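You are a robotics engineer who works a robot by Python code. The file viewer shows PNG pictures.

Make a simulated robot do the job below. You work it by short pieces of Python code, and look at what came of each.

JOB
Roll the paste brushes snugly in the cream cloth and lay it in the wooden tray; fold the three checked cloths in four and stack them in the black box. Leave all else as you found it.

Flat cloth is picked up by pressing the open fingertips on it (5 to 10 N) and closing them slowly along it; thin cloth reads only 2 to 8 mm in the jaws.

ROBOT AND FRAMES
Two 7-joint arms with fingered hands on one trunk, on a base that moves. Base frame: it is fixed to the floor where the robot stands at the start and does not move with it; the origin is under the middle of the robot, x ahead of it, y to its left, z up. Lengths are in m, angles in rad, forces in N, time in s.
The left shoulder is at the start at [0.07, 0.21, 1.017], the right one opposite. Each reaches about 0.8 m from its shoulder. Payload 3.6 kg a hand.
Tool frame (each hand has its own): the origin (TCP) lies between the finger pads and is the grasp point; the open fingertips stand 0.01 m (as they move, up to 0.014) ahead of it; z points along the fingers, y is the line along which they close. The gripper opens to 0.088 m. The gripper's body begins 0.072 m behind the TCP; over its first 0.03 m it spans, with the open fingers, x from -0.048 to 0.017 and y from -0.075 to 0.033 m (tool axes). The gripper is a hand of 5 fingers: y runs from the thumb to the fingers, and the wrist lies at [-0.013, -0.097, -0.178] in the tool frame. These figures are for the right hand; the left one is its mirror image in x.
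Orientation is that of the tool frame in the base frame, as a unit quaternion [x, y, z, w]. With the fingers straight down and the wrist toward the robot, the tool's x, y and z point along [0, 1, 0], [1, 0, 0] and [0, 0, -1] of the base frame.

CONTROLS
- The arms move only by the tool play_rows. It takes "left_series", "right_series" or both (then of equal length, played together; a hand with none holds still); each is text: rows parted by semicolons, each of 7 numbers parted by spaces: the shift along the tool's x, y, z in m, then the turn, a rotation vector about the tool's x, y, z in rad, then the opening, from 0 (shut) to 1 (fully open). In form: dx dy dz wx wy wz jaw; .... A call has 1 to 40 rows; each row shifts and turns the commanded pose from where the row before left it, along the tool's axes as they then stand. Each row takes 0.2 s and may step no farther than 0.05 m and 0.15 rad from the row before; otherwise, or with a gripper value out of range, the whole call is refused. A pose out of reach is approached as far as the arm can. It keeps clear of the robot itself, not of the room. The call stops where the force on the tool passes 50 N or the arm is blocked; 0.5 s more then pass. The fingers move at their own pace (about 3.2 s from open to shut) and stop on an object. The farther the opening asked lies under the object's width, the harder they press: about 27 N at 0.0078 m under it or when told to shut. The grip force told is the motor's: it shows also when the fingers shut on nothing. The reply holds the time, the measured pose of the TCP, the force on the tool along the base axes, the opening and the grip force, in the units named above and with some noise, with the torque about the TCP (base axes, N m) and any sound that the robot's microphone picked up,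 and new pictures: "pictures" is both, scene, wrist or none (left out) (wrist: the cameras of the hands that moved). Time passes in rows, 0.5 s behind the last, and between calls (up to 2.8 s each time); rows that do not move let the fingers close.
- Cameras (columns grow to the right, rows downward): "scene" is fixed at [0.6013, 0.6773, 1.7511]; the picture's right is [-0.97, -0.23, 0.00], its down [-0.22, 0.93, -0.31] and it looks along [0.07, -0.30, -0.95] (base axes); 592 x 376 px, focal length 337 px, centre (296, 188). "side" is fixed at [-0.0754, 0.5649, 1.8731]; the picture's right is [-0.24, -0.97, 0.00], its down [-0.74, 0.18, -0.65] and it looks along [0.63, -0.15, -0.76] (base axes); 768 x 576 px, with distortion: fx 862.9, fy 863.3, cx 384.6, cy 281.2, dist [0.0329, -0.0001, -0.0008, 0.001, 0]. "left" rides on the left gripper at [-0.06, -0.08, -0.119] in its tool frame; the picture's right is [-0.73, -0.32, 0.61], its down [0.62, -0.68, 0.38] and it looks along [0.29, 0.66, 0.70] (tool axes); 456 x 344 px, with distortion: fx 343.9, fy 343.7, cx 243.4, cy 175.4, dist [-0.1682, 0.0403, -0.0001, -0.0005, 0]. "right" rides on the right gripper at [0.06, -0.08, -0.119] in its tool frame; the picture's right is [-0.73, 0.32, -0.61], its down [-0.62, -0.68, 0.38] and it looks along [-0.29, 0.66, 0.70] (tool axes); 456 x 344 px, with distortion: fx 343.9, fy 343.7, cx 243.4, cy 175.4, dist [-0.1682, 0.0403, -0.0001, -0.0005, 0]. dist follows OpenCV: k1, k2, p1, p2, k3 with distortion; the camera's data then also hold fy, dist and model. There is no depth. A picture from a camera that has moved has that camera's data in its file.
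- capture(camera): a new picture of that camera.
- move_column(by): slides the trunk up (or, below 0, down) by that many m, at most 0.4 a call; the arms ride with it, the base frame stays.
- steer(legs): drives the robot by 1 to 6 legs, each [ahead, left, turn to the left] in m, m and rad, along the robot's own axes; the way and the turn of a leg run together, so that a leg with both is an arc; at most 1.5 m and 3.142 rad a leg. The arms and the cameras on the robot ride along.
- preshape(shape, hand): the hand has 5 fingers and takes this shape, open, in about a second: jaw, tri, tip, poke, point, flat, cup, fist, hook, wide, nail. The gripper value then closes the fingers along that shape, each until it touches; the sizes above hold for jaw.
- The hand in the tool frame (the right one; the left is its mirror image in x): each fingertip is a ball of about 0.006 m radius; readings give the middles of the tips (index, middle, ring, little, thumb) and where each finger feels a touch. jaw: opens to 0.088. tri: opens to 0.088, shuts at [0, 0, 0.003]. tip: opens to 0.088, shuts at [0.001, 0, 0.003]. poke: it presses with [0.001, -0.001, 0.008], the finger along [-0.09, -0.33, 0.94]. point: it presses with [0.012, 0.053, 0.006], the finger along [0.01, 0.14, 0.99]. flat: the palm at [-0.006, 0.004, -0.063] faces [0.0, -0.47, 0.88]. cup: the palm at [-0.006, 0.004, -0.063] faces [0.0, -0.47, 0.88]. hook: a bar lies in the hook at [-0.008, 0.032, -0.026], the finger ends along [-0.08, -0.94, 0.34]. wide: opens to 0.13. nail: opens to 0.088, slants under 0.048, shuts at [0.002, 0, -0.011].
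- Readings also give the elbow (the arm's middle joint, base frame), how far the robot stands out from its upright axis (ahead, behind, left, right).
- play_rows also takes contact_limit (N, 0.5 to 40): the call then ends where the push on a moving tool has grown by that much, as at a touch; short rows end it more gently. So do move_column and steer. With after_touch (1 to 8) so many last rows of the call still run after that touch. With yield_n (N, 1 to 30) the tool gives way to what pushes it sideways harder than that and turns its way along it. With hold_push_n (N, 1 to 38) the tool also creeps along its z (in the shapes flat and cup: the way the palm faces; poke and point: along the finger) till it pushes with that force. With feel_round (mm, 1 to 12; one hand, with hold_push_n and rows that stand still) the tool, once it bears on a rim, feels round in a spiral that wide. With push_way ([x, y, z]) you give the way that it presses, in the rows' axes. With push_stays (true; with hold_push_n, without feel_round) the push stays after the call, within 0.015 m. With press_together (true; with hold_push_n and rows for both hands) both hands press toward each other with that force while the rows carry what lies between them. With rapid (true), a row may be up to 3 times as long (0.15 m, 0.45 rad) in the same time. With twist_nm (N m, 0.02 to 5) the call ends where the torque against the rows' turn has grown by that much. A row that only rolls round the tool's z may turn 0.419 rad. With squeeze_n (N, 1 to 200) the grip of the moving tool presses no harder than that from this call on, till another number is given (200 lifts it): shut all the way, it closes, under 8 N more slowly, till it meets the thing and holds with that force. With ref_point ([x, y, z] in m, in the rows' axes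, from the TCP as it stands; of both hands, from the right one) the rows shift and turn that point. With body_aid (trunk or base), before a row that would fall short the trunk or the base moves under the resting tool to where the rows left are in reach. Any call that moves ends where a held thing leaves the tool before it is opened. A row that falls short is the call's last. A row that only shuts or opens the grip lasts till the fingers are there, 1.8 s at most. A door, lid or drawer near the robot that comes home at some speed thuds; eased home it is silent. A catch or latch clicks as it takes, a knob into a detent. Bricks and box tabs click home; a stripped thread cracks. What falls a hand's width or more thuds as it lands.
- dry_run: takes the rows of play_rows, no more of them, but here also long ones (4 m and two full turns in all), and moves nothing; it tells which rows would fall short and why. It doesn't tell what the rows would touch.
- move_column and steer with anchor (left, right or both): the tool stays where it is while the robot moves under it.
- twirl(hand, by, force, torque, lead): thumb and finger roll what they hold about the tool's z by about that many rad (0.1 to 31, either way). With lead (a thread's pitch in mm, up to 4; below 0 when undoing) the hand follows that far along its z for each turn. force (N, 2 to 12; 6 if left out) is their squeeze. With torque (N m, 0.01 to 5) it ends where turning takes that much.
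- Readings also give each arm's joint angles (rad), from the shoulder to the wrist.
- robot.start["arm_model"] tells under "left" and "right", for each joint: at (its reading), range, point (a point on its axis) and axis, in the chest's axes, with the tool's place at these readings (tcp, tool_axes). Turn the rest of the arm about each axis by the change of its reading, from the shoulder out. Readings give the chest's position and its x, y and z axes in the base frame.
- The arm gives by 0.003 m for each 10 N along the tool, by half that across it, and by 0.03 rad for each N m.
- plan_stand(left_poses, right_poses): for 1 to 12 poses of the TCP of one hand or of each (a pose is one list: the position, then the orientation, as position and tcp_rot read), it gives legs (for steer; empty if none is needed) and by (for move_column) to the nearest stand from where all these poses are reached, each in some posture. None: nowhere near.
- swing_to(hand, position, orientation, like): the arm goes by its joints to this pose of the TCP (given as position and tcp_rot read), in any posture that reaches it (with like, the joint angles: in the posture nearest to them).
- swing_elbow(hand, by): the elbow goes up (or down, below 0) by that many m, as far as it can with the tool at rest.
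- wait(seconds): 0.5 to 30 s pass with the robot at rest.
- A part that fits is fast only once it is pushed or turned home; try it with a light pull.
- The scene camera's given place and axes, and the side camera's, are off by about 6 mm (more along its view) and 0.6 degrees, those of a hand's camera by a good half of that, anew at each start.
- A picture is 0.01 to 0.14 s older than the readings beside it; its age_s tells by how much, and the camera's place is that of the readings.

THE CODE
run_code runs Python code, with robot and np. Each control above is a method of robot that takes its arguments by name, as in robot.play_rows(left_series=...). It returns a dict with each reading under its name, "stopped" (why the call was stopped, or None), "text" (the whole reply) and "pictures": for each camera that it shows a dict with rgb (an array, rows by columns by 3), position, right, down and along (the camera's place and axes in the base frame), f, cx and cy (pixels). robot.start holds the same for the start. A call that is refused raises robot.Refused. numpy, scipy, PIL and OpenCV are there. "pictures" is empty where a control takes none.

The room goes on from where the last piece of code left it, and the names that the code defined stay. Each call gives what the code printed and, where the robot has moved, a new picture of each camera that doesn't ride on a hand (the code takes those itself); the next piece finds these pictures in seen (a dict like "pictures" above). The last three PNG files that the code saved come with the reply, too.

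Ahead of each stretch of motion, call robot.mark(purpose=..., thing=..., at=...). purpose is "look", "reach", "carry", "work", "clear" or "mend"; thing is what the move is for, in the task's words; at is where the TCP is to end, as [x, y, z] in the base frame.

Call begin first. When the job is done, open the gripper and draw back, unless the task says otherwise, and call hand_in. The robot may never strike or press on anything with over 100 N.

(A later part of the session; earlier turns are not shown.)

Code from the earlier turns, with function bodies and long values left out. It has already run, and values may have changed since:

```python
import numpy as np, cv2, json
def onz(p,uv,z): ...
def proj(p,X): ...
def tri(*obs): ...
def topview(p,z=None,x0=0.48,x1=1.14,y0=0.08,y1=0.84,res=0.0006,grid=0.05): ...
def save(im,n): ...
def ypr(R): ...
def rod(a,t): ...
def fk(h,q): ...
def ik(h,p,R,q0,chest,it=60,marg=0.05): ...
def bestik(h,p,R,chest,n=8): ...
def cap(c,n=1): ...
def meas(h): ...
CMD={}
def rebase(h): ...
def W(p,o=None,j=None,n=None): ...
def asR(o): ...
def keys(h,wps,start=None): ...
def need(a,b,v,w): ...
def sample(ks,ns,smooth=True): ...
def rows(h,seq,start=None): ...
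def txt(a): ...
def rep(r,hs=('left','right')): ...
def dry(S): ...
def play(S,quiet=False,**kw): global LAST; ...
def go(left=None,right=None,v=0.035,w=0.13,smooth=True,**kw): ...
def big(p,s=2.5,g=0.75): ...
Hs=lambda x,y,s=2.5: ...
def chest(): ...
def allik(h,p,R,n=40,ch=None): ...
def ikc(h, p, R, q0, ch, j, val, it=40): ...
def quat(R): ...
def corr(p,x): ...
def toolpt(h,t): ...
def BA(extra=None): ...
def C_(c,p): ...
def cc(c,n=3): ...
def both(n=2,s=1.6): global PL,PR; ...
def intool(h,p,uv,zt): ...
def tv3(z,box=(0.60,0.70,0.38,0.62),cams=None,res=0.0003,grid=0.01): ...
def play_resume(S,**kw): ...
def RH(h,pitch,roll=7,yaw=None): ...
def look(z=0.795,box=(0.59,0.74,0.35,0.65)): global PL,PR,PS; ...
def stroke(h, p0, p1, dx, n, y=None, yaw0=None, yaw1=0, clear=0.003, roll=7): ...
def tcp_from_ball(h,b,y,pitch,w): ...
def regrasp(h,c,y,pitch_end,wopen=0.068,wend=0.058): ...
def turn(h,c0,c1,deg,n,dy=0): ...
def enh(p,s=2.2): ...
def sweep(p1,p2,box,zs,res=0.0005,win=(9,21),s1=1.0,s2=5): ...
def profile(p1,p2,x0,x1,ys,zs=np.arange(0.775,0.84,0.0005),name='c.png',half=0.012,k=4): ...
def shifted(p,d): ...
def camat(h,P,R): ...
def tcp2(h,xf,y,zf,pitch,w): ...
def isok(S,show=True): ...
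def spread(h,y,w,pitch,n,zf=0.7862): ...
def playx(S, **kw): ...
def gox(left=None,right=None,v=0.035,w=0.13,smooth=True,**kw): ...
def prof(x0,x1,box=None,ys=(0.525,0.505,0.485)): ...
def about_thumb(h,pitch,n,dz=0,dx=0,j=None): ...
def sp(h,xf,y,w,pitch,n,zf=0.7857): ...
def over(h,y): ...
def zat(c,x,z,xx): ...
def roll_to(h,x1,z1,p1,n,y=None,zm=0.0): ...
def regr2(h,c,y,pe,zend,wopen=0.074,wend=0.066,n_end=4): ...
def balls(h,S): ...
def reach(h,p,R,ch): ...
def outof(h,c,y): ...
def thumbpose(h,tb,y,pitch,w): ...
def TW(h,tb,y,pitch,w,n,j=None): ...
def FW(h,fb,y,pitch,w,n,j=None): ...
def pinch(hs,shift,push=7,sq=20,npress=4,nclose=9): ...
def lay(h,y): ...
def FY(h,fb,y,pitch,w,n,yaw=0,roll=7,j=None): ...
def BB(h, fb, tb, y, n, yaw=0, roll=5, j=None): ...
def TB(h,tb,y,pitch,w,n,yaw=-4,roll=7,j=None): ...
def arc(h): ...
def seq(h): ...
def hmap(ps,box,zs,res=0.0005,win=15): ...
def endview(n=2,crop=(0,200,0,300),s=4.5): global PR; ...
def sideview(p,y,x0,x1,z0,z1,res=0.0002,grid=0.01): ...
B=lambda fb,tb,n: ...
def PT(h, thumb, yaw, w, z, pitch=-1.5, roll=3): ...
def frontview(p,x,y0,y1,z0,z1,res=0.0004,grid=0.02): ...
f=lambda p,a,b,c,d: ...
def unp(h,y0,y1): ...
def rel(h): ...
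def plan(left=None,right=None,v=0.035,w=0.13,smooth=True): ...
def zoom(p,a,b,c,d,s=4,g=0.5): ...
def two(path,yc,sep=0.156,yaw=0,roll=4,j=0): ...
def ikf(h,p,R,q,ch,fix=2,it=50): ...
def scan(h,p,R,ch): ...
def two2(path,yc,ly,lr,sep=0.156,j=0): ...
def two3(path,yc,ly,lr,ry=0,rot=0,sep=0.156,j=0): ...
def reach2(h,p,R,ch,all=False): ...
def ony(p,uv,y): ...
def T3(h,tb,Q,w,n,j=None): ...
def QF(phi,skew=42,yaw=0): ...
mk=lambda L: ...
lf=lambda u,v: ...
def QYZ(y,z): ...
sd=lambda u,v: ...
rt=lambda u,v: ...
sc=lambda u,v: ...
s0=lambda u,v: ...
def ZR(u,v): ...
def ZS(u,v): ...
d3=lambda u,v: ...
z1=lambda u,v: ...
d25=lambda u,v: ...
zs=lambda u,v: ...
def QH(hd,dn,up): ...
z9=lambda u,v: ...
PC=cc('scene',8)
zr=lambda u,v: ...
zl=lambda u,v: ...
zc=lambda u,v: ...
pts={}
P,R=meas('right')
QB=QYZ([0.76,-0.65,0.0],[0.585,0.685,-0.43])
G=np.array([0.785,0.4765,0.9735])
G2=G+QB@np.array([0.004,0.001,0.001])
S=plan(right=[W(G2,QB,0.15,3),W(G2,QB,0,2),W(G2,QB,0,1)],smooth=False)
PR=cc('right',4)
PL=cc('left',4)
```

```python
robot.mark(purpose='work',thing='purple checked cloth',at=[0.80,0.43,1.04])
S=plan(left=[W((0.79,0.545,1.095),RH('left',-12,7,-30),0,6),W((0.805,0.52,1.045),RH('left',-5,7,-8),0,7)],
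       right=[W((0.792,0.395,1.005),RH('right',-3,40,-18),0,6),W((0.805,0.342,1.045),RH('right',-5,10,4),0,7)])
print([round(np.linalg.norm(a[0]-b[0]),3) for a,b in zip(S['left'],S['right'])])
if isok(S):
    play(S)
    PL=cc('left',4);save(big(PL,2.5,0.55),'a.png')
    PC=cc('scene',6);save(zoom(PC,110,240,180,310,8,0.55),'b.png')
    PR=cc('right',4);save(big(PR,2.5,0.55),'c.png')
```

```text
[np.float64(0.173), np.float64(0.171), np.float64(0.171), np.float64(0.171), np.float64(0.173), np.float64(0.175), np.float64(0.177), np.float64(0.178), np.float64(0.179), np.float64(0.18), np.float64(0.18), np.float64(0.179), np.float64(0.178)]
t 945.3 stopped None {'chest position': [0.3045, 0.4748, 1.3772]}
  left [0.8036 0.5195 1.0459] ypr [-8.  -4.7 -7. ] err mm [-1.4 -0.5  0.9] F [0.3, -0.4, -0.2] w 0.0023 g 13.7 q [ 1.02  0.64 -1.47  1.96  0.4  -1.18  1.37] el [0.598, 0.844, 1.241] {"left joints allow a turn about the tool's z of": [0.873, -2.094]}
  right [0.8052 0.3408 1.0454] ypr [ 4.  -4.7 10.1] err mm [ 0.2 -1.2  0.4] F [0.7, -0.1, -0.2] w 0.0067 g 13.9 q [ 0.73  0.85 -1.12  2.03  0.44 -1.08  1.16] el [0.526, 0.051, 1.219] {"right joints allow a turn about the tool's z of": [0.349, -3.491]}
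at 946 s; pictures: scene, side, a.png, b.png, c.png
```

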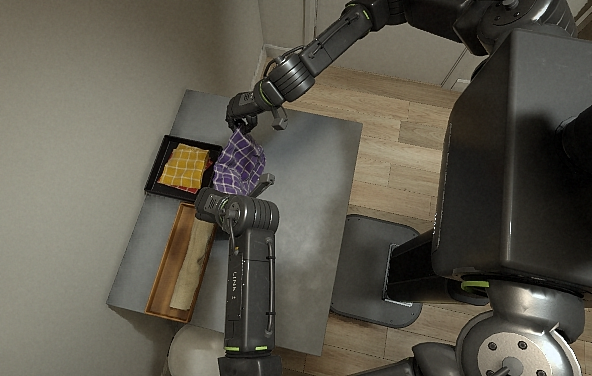

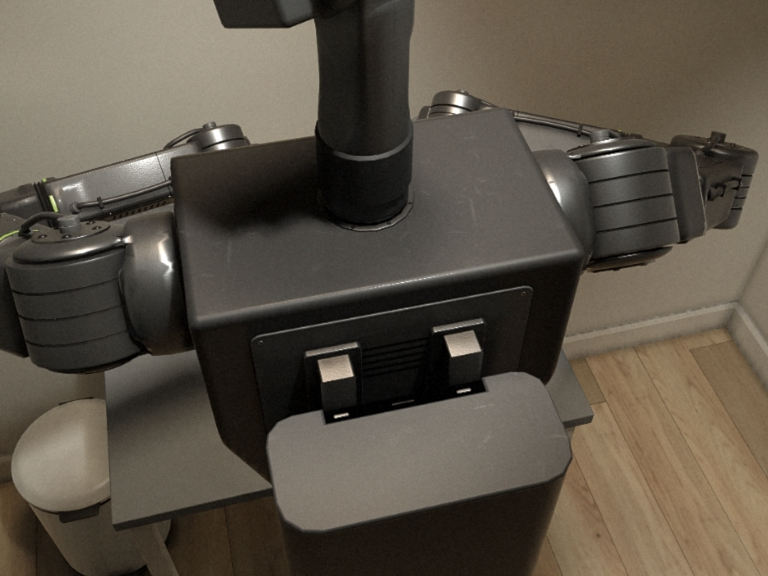

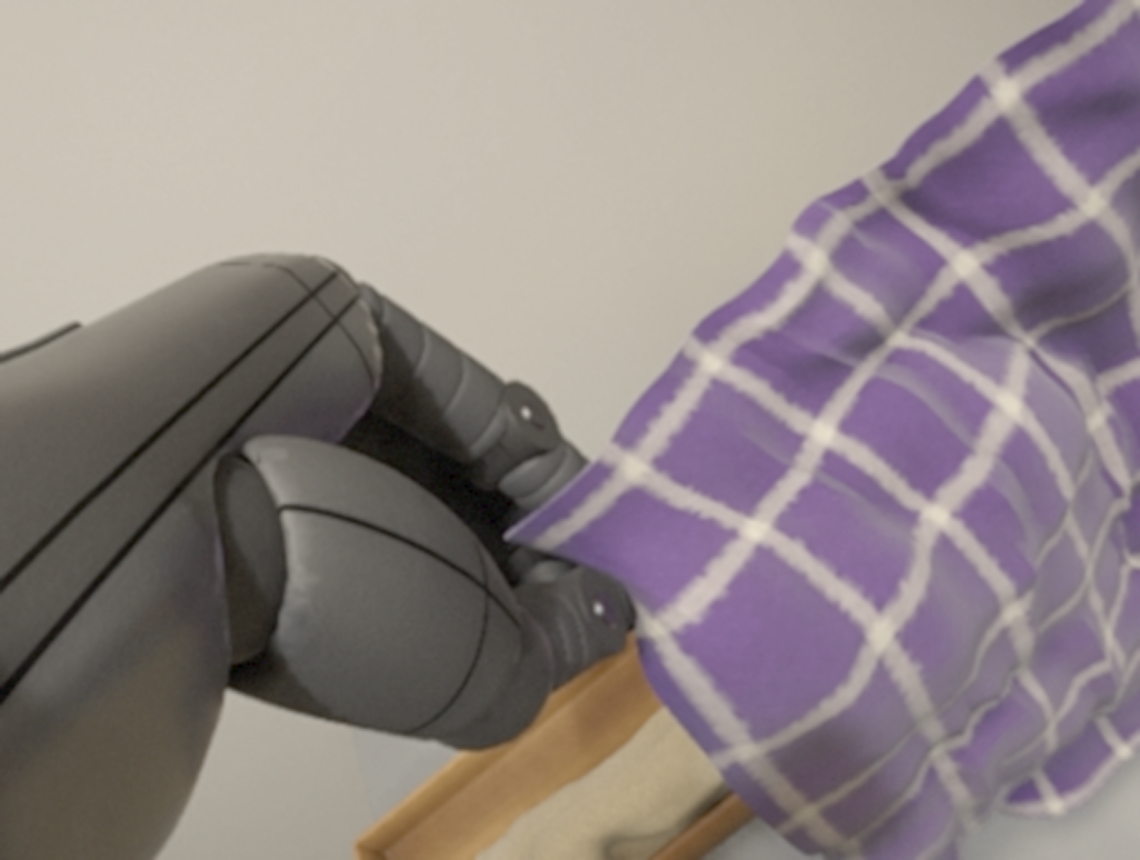

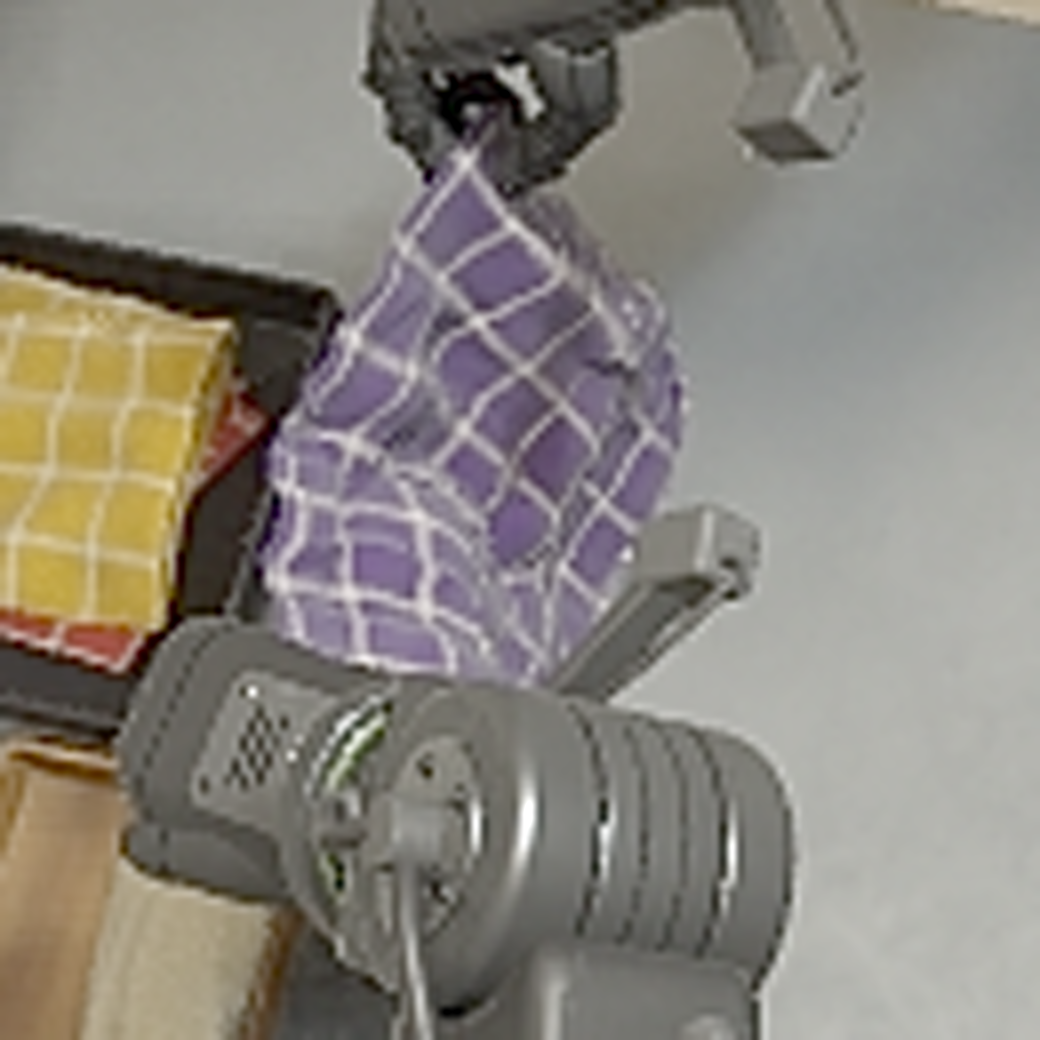

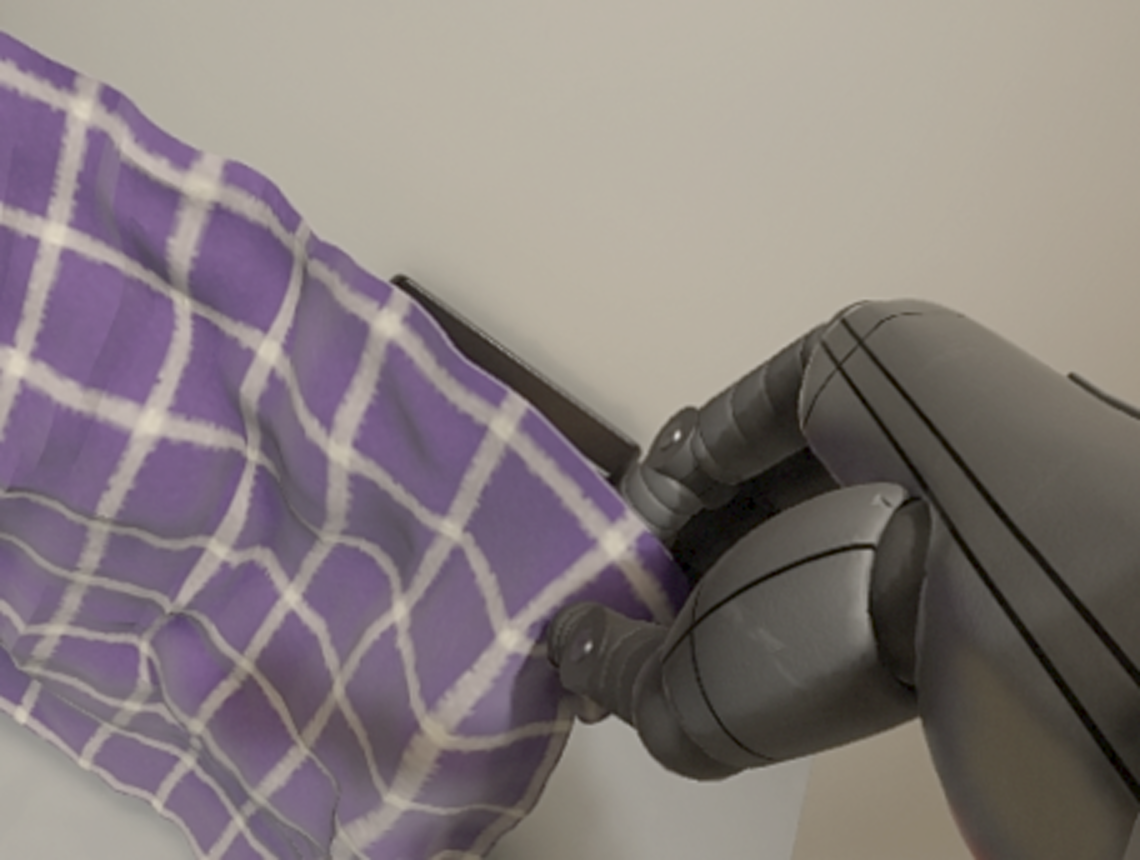

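```python
S=plan(left=[W((0.815,0.53,1.04),RH('left',-5,7,-8),0,5)],right=[W((0.815,0.33,1.04),RH('right',-5,10,4),0,5)])
if isok(S):
    play(S,contact_limit=4)
    PL=cc('left',4);save(big(PL,2.5,0.55),'a.png')
    PC=cc('scene',6);save(zoom(PC,110,240,180,310,8,0.55),'b.png')
    PR=cc('right',4);save(big(PR,2.5,0.55),'c.png')
```

```text
t 948.6 stopped None {'chest position': [0.3045, 0.4747, 1.3772]}
  left [0.8136 0.5292 1.0407] ypr [-7.9 -4.9 -7. ] err mm [-1.4 -0.8  0.7] F [0.0, -0.7, -0.2] w 0.0023 g 13.3 q [ 1.01  0.66 -1.46  1.93  0.4  -1.14  1.35] el [0.595, 0.848, 1.242] {"left joints allow a turn about the tool's z of": [0.873, -0.349]}
  right [0.8146 0.3299 1.0402] ypr [ 4.1 -4.8 10. ] err mm [-0.4 -0.1  0.2] F [0.7, 0.3, 0.1] w 0.0067 g 14.2 q [ 0.73  0.86 -1.12  1.98  0.46 -1.03  1.13] el [0.525, 0.048, 1.222] {"right joints allow a turn about the tool's z of": [0.524, -0.698]}
at 949 s; pictures: scene, side, a.png, b.png, c.png
```

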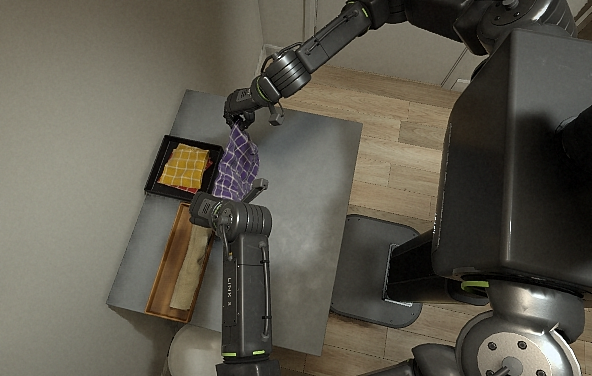

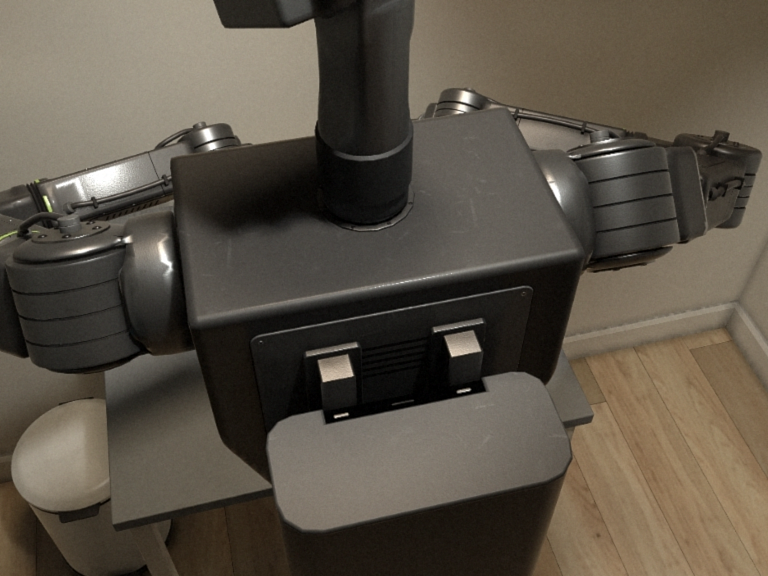

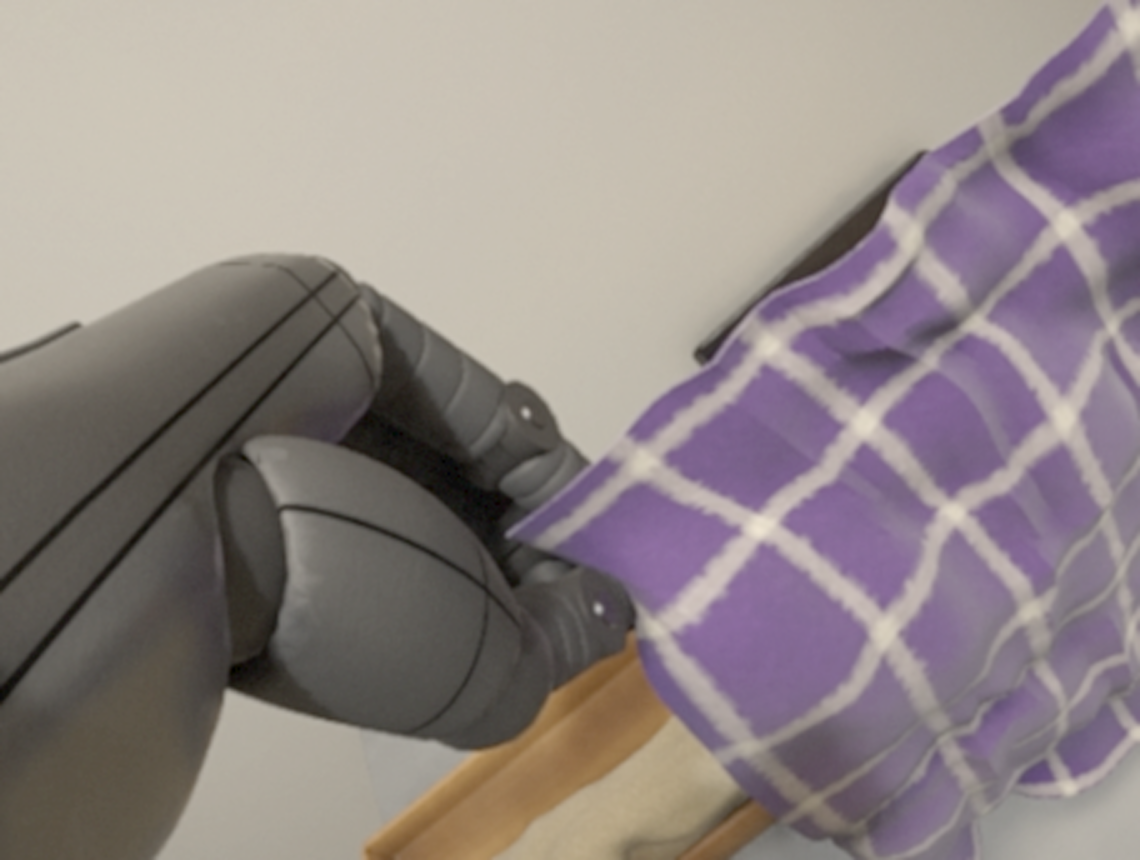

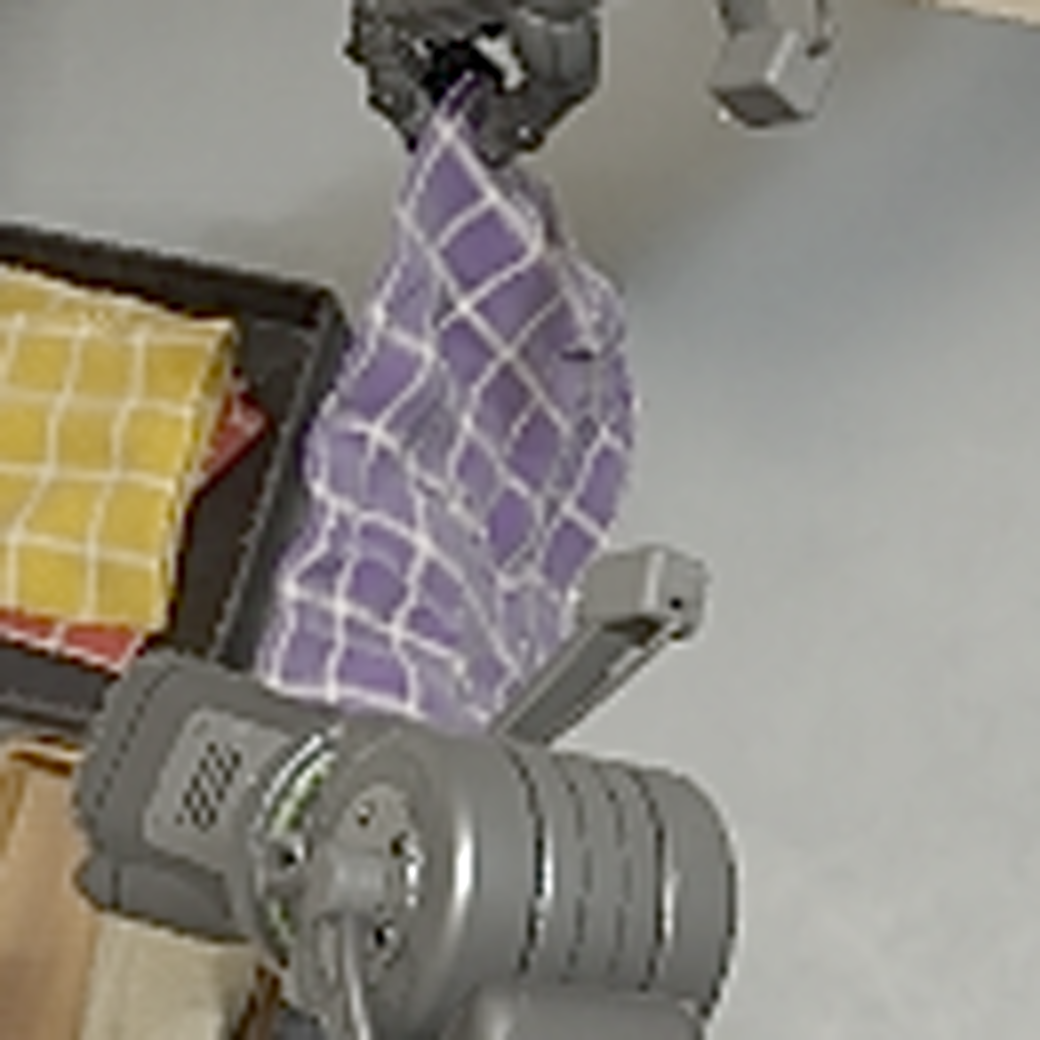

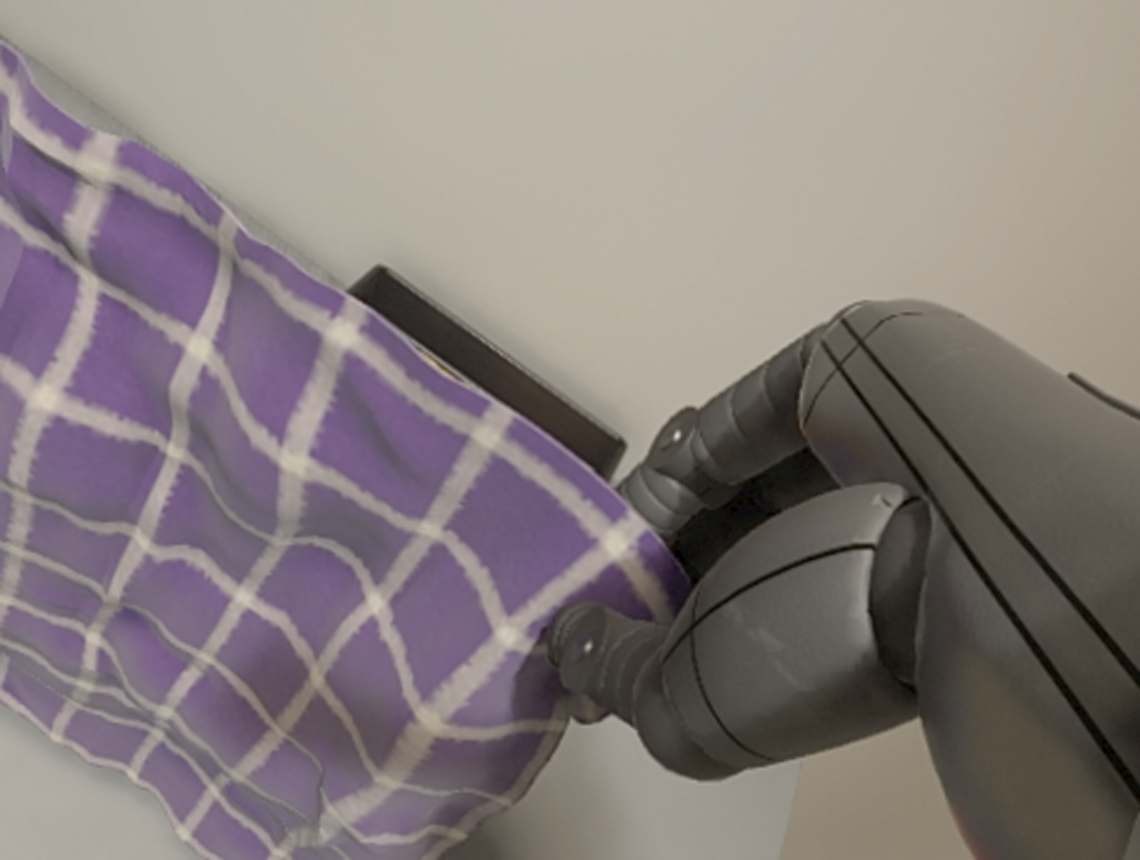

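```python
zc=lambda u,v:(180+u/8,110+v/8)
for nm,a,b in [('h',(185,838),(632,368)),('h2',(133,778),(628,455)),('h3',(62,735),(600,530))]:
    print(nm,tri((PR,d25(*a)),(PC,zc(*b))))
print(tri((PL,d25(1068,792)),(PC,zc(575,600))))
save(zoom(PR,240,344,0,240,5,0.6),'a.png');save(zoom(PL,230,344,300,456,7,0.6),'b.png')
```

```text
h (array([0.7638, 0.3675, 0.9825]), np.float64(0.002851084043765265))
h2 (array([0.7688, 0.3848, 0.9534]), np.float64(0.002198029337460901))
h3 (array([0.7726, 0.4059, 0.9367]), np.float64(0.0005755084817667916))
(array([0.7267, 0.4936, 1.147 ]), np.float64(0.002199929265692405))
at 949 s; pictures: a.png, b.png
```

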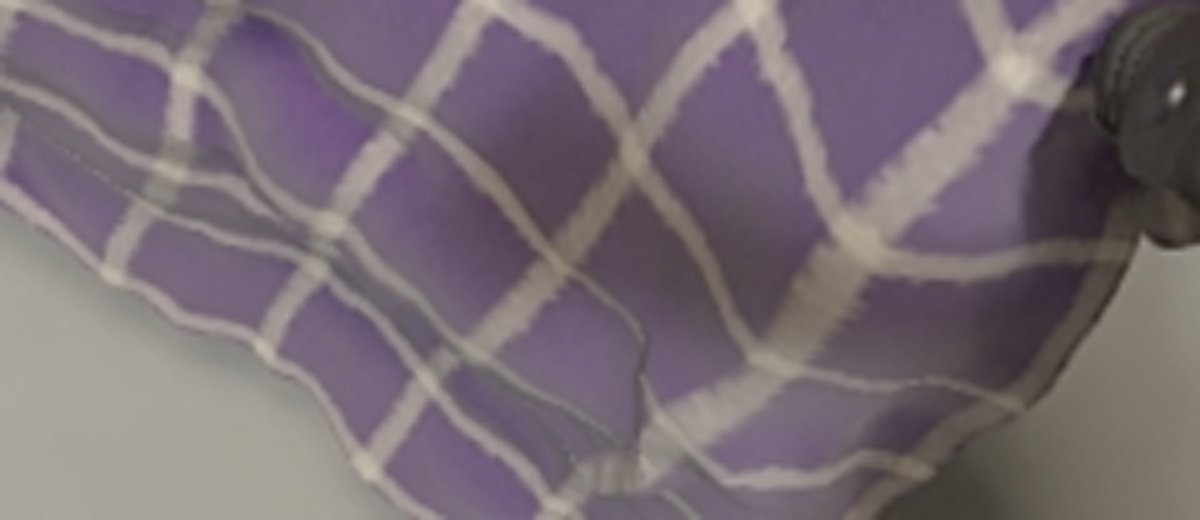

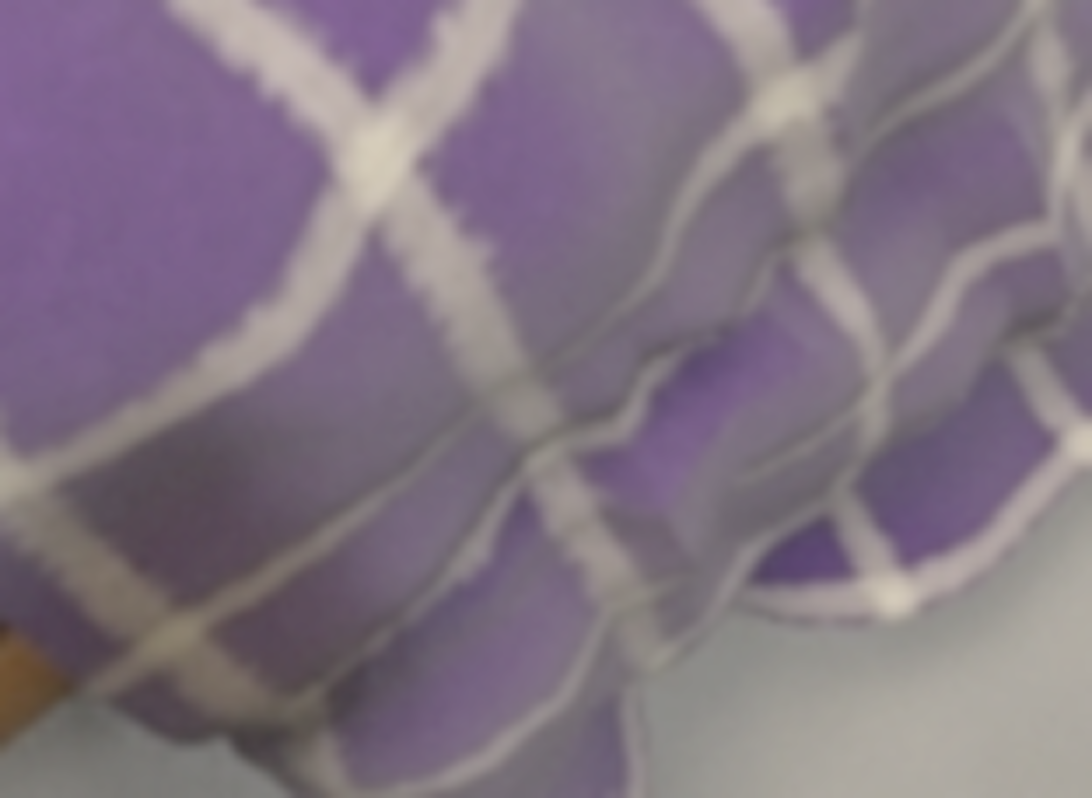

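```python
for nm,a,b in [('h',(185,838),(628,455)),('h2',(133,778),(600,530)),('h3',(62,735),(575,600)),('g',(215,797),(608,435)),('g2',(158,730),(570,510)),('m',(320,680),(505,355)),('t',(495,435),(405,210))]:
    print(nm,tri((PR,d25(*a)),(PC,zc(*b))))
```

```text
h (array([0.7761, 0.3681, 0.9067]), np.float64(0.00010821193870290313))
h2 (array([0.7834, 0.3905, 0.8901]), np.float64(0.0014845137820874376))
h3 (array([0.7845, 0.4151, 0.8846]), np.float64(0.00016032171510869903))
g (array([0.7834, 0.368 , 0.9222]), np.float64(0.00212287976986897))
g2 (array([0.7922, 0.3918, 0.9093]), np.float64(0.0027630822146707847))
m (array([0.8122, 0.3635, 0.9614]), np.float64(0.000373039853830082))
t (array([0.8264, 0.3642, 1.0557]), np.float64(0.0003929876312613088))
at 949 s; pictures: none, as the robot has not moved
```

```python
robot.mark(purpose='work',thing='purple checked cloth (lay it flat)',at=[0.625,0.38,0.806])
def lay(path,sep=0.204):
    return dict(left=[W((x,y+sep/2,z),RH('left',p,7,-6),0,n) for x,y,z,p,n in path],right=[W((x,y-sep/2,z),RH('right',p,8,2),0,n) for x,y,z,p,n in path])
S=plan(**lay([(0.862,0.385,1.035,-4,4),(0.872,0.37,1.008,-4,4),(0.852,0.37,0.99,-5,3),(0.815,0.37,0.972,-7,4),(0.785,0.37,0.945,-9,3)]))
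if isok(S):
    play(S)
    PL=cc('left',4);save(big(PL,2.5,0.55),'a.png')
    PC=cc('scene',6);save(zoom(PC,110,240,200,330,8,0.55),'b.png')
    PR=cc('right',4);save(big(PR,2.5,0.55),'c.png')
```

```text
t 953.5 stopped None {'chest position': [0.304, 0.474, 1.3774]}
  left [0.7836 0.472  0.9456] ypr [-6.  -8.7 -6.9] err mm [-1.4  0.   0.6] F [0.9, -0.1, -0.8] w 0.0023 g 14.3 q [ 0.81  0.45 -1.55  1.73  0.02 -1.12  1.55] el [0.581, 0.791, 1.178] {"left joints allow a turn about the tool's z of": [6.109, -0.349]}
  right [0.784  0.2683 0.9454] ypr [ 1.9 -8.9  8.1] err mm [-1.   0.3  0.4] F [1.3, -0.5, 0.5] w 0.0067 g 13.9 q [ 0.43  0.94 -1.08  1.88  0.11 -0.76  1.27] el [0.465, 0.031, 1.2] {"right joints allow a turn about the tool's z of": [0.698, -0.698]}
at 953 s; pictures: scene, side, a.png, b.png, c.png
```

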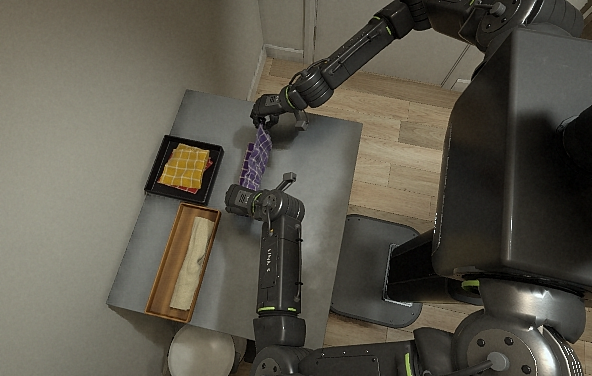

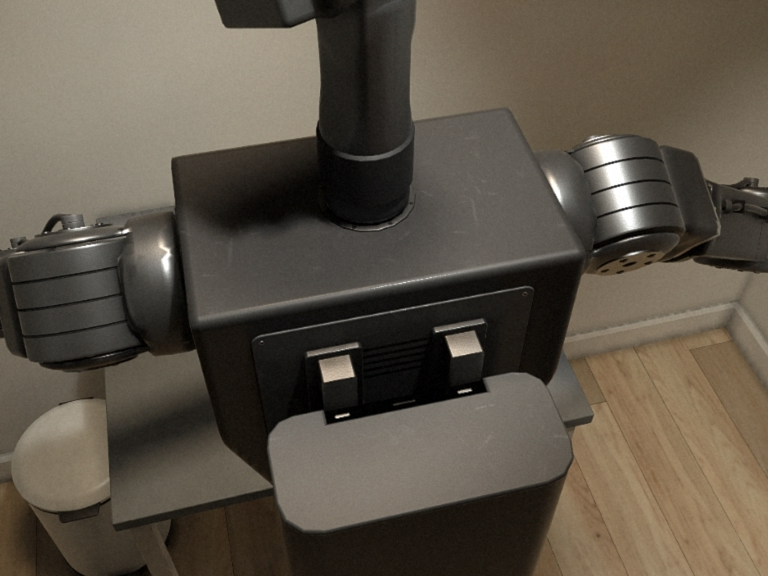

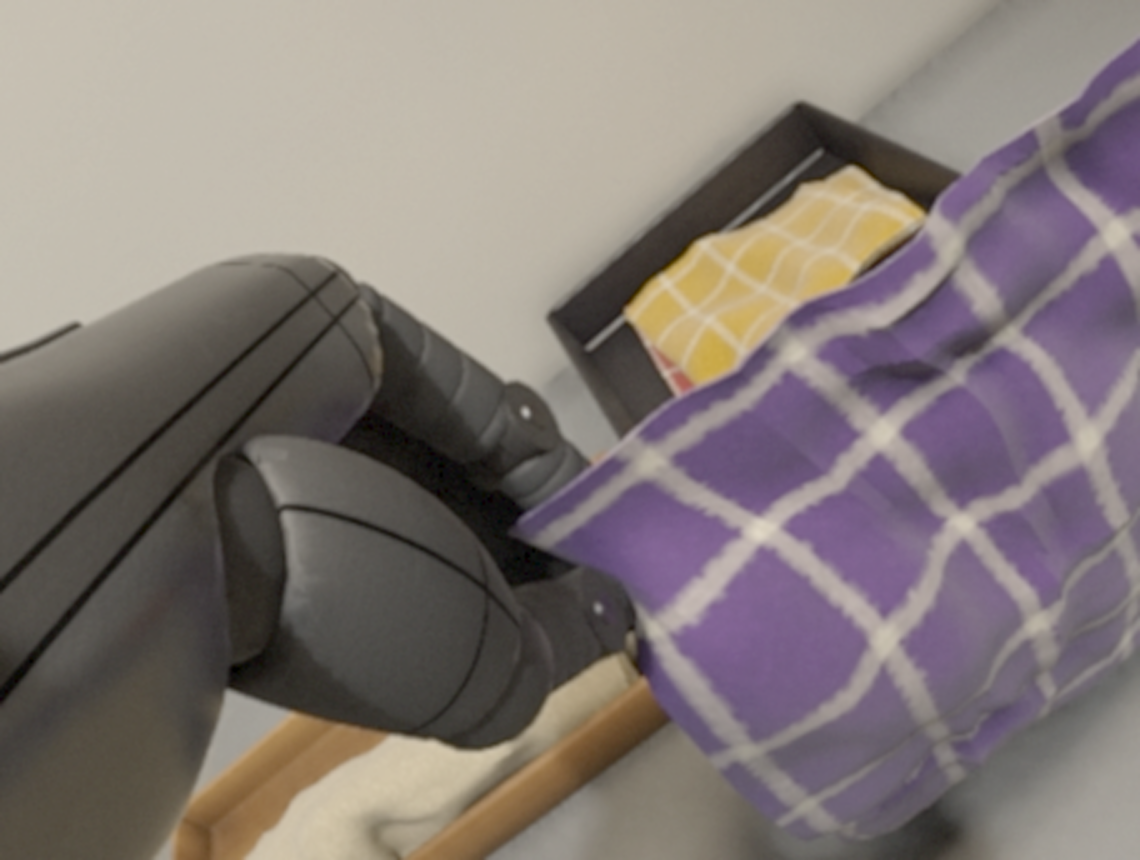

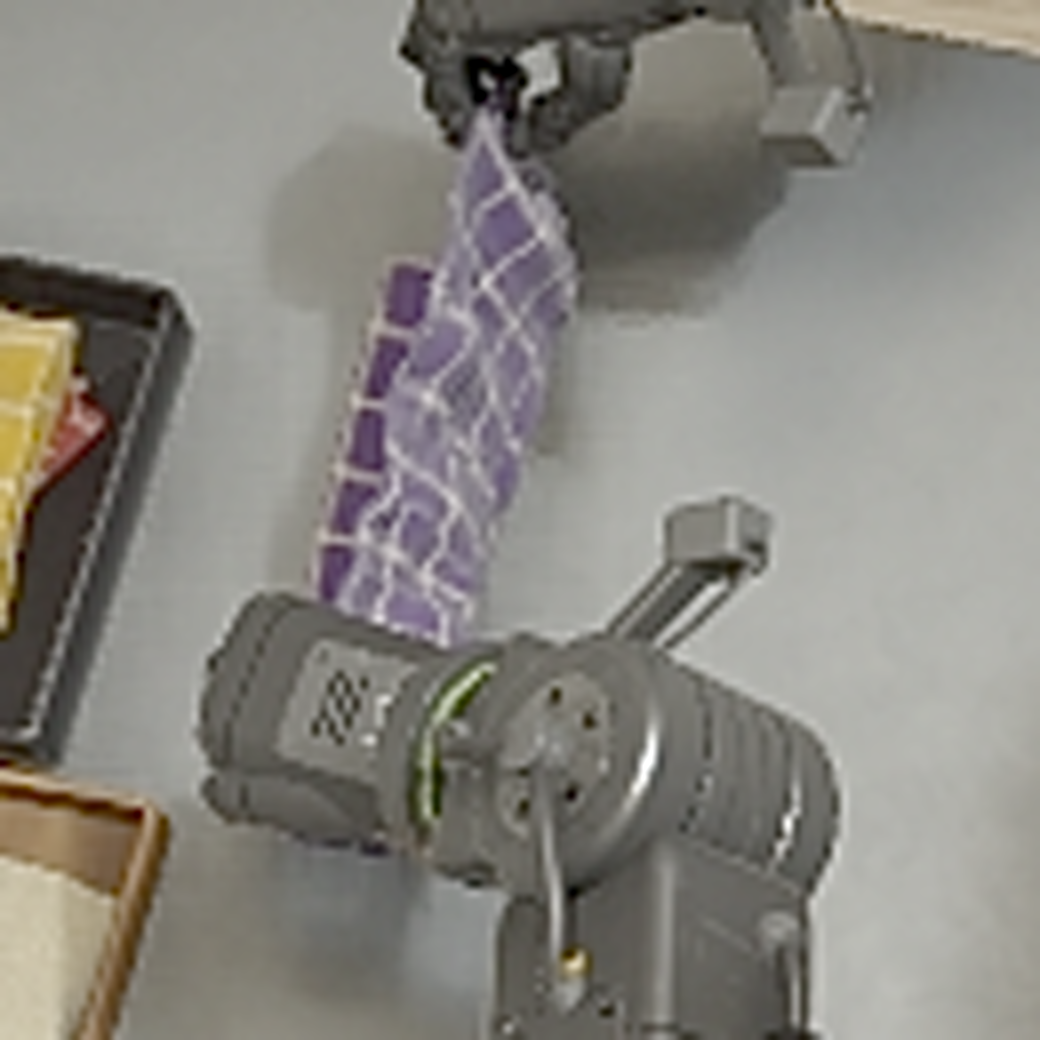

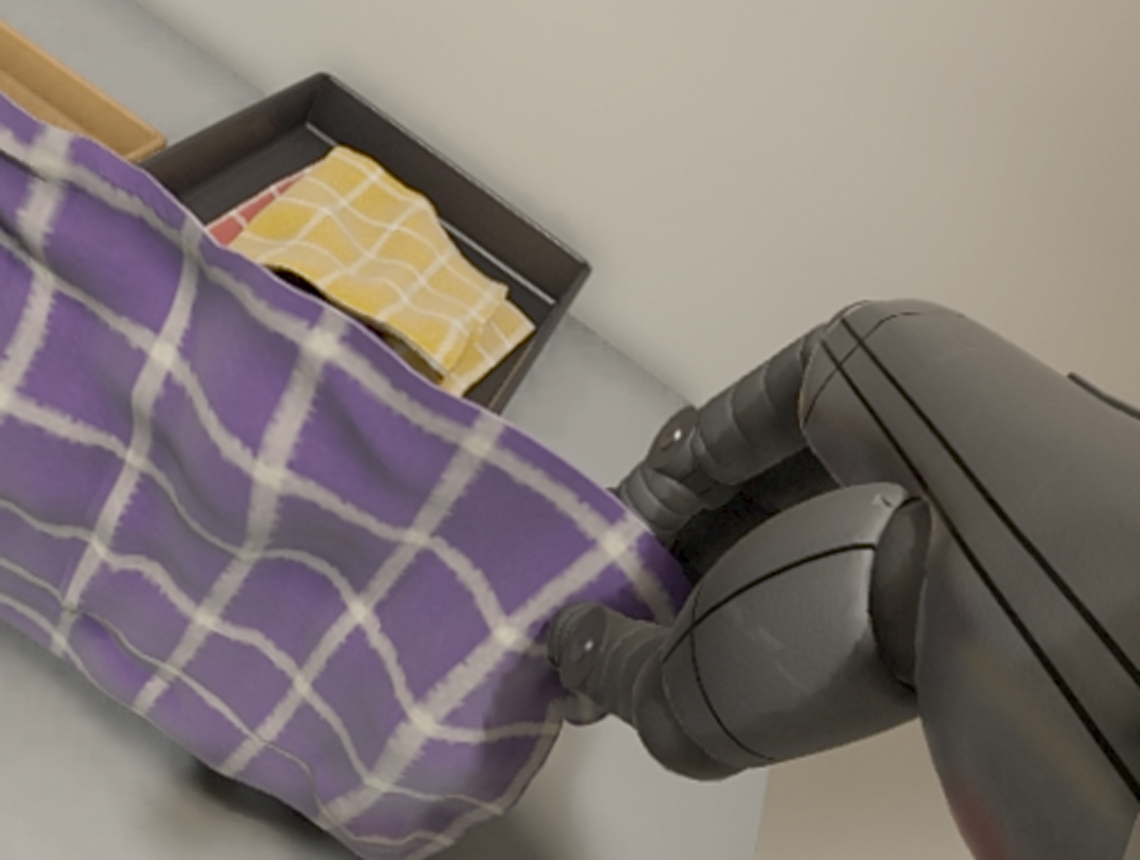

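```python
zc=lambda u,v:(200+u/8,110+v/8)
print([onz(PC,zc(*q),0.785).round(3) for q in [(392,262),(350,410),(312,570)]])
S=plan(**lay([(0.745,0.37,0.90,-12,3),(0.68,0.37,0.84,-16,5),(0.618,0.37,0.807,-18,5)]))
if isok(S):
    play(S)
    PL=cc('left',4);save(big(PL,2.5,0.55),'a.png')
    PC=cc('scene',6);save(topview(PC,0.785,0.52,0.92,0.2,0.56,0.0004,0.02),'b.png')
    PR=cc('right',4);save(big(PR,2.5,0.55),'c.png')
```

```text
[array([0.852, 0.252, 0.785]), array([0.851, 0.316, 0.785]), array([0.847, 0.382, 0.785])]
t 956.7 stopped None {'chest position': [0.3022, 0.4742, 1.3773]}
  left [0.6162 0.4727 0.8082] ypr [ -6.  -17.8  -7.1] err mm [-1.8  0.7  1.2] F [2.5, 0.2, -1.1] w 0.0021 g 14.1 q [ 0.36  0.38 -1.75  1.52 -0.75 -1.16  2.01] el [0.472, 0.772, 1.099] {"left joints allow a turn about the tool's z of": [4.887, -1.222]}
  right [0.6174 0.2679 0.8073] ypr [  1.9 -17.9   8.1] err mm [-0.6 -0.1  0.3] F [1.3, -0.8, 0.6] w 0.0067 g 14.3 q [-0.26  0.76 -0.85  1.66 -1.14 -0.55  2.03] el [0.325, 0.07, 1.143] {"right joints allow a turn about the tool's z of": [1.92, -2.094]}
at 957 s; pictures: scene, side, a.png, b.png, c.png
```

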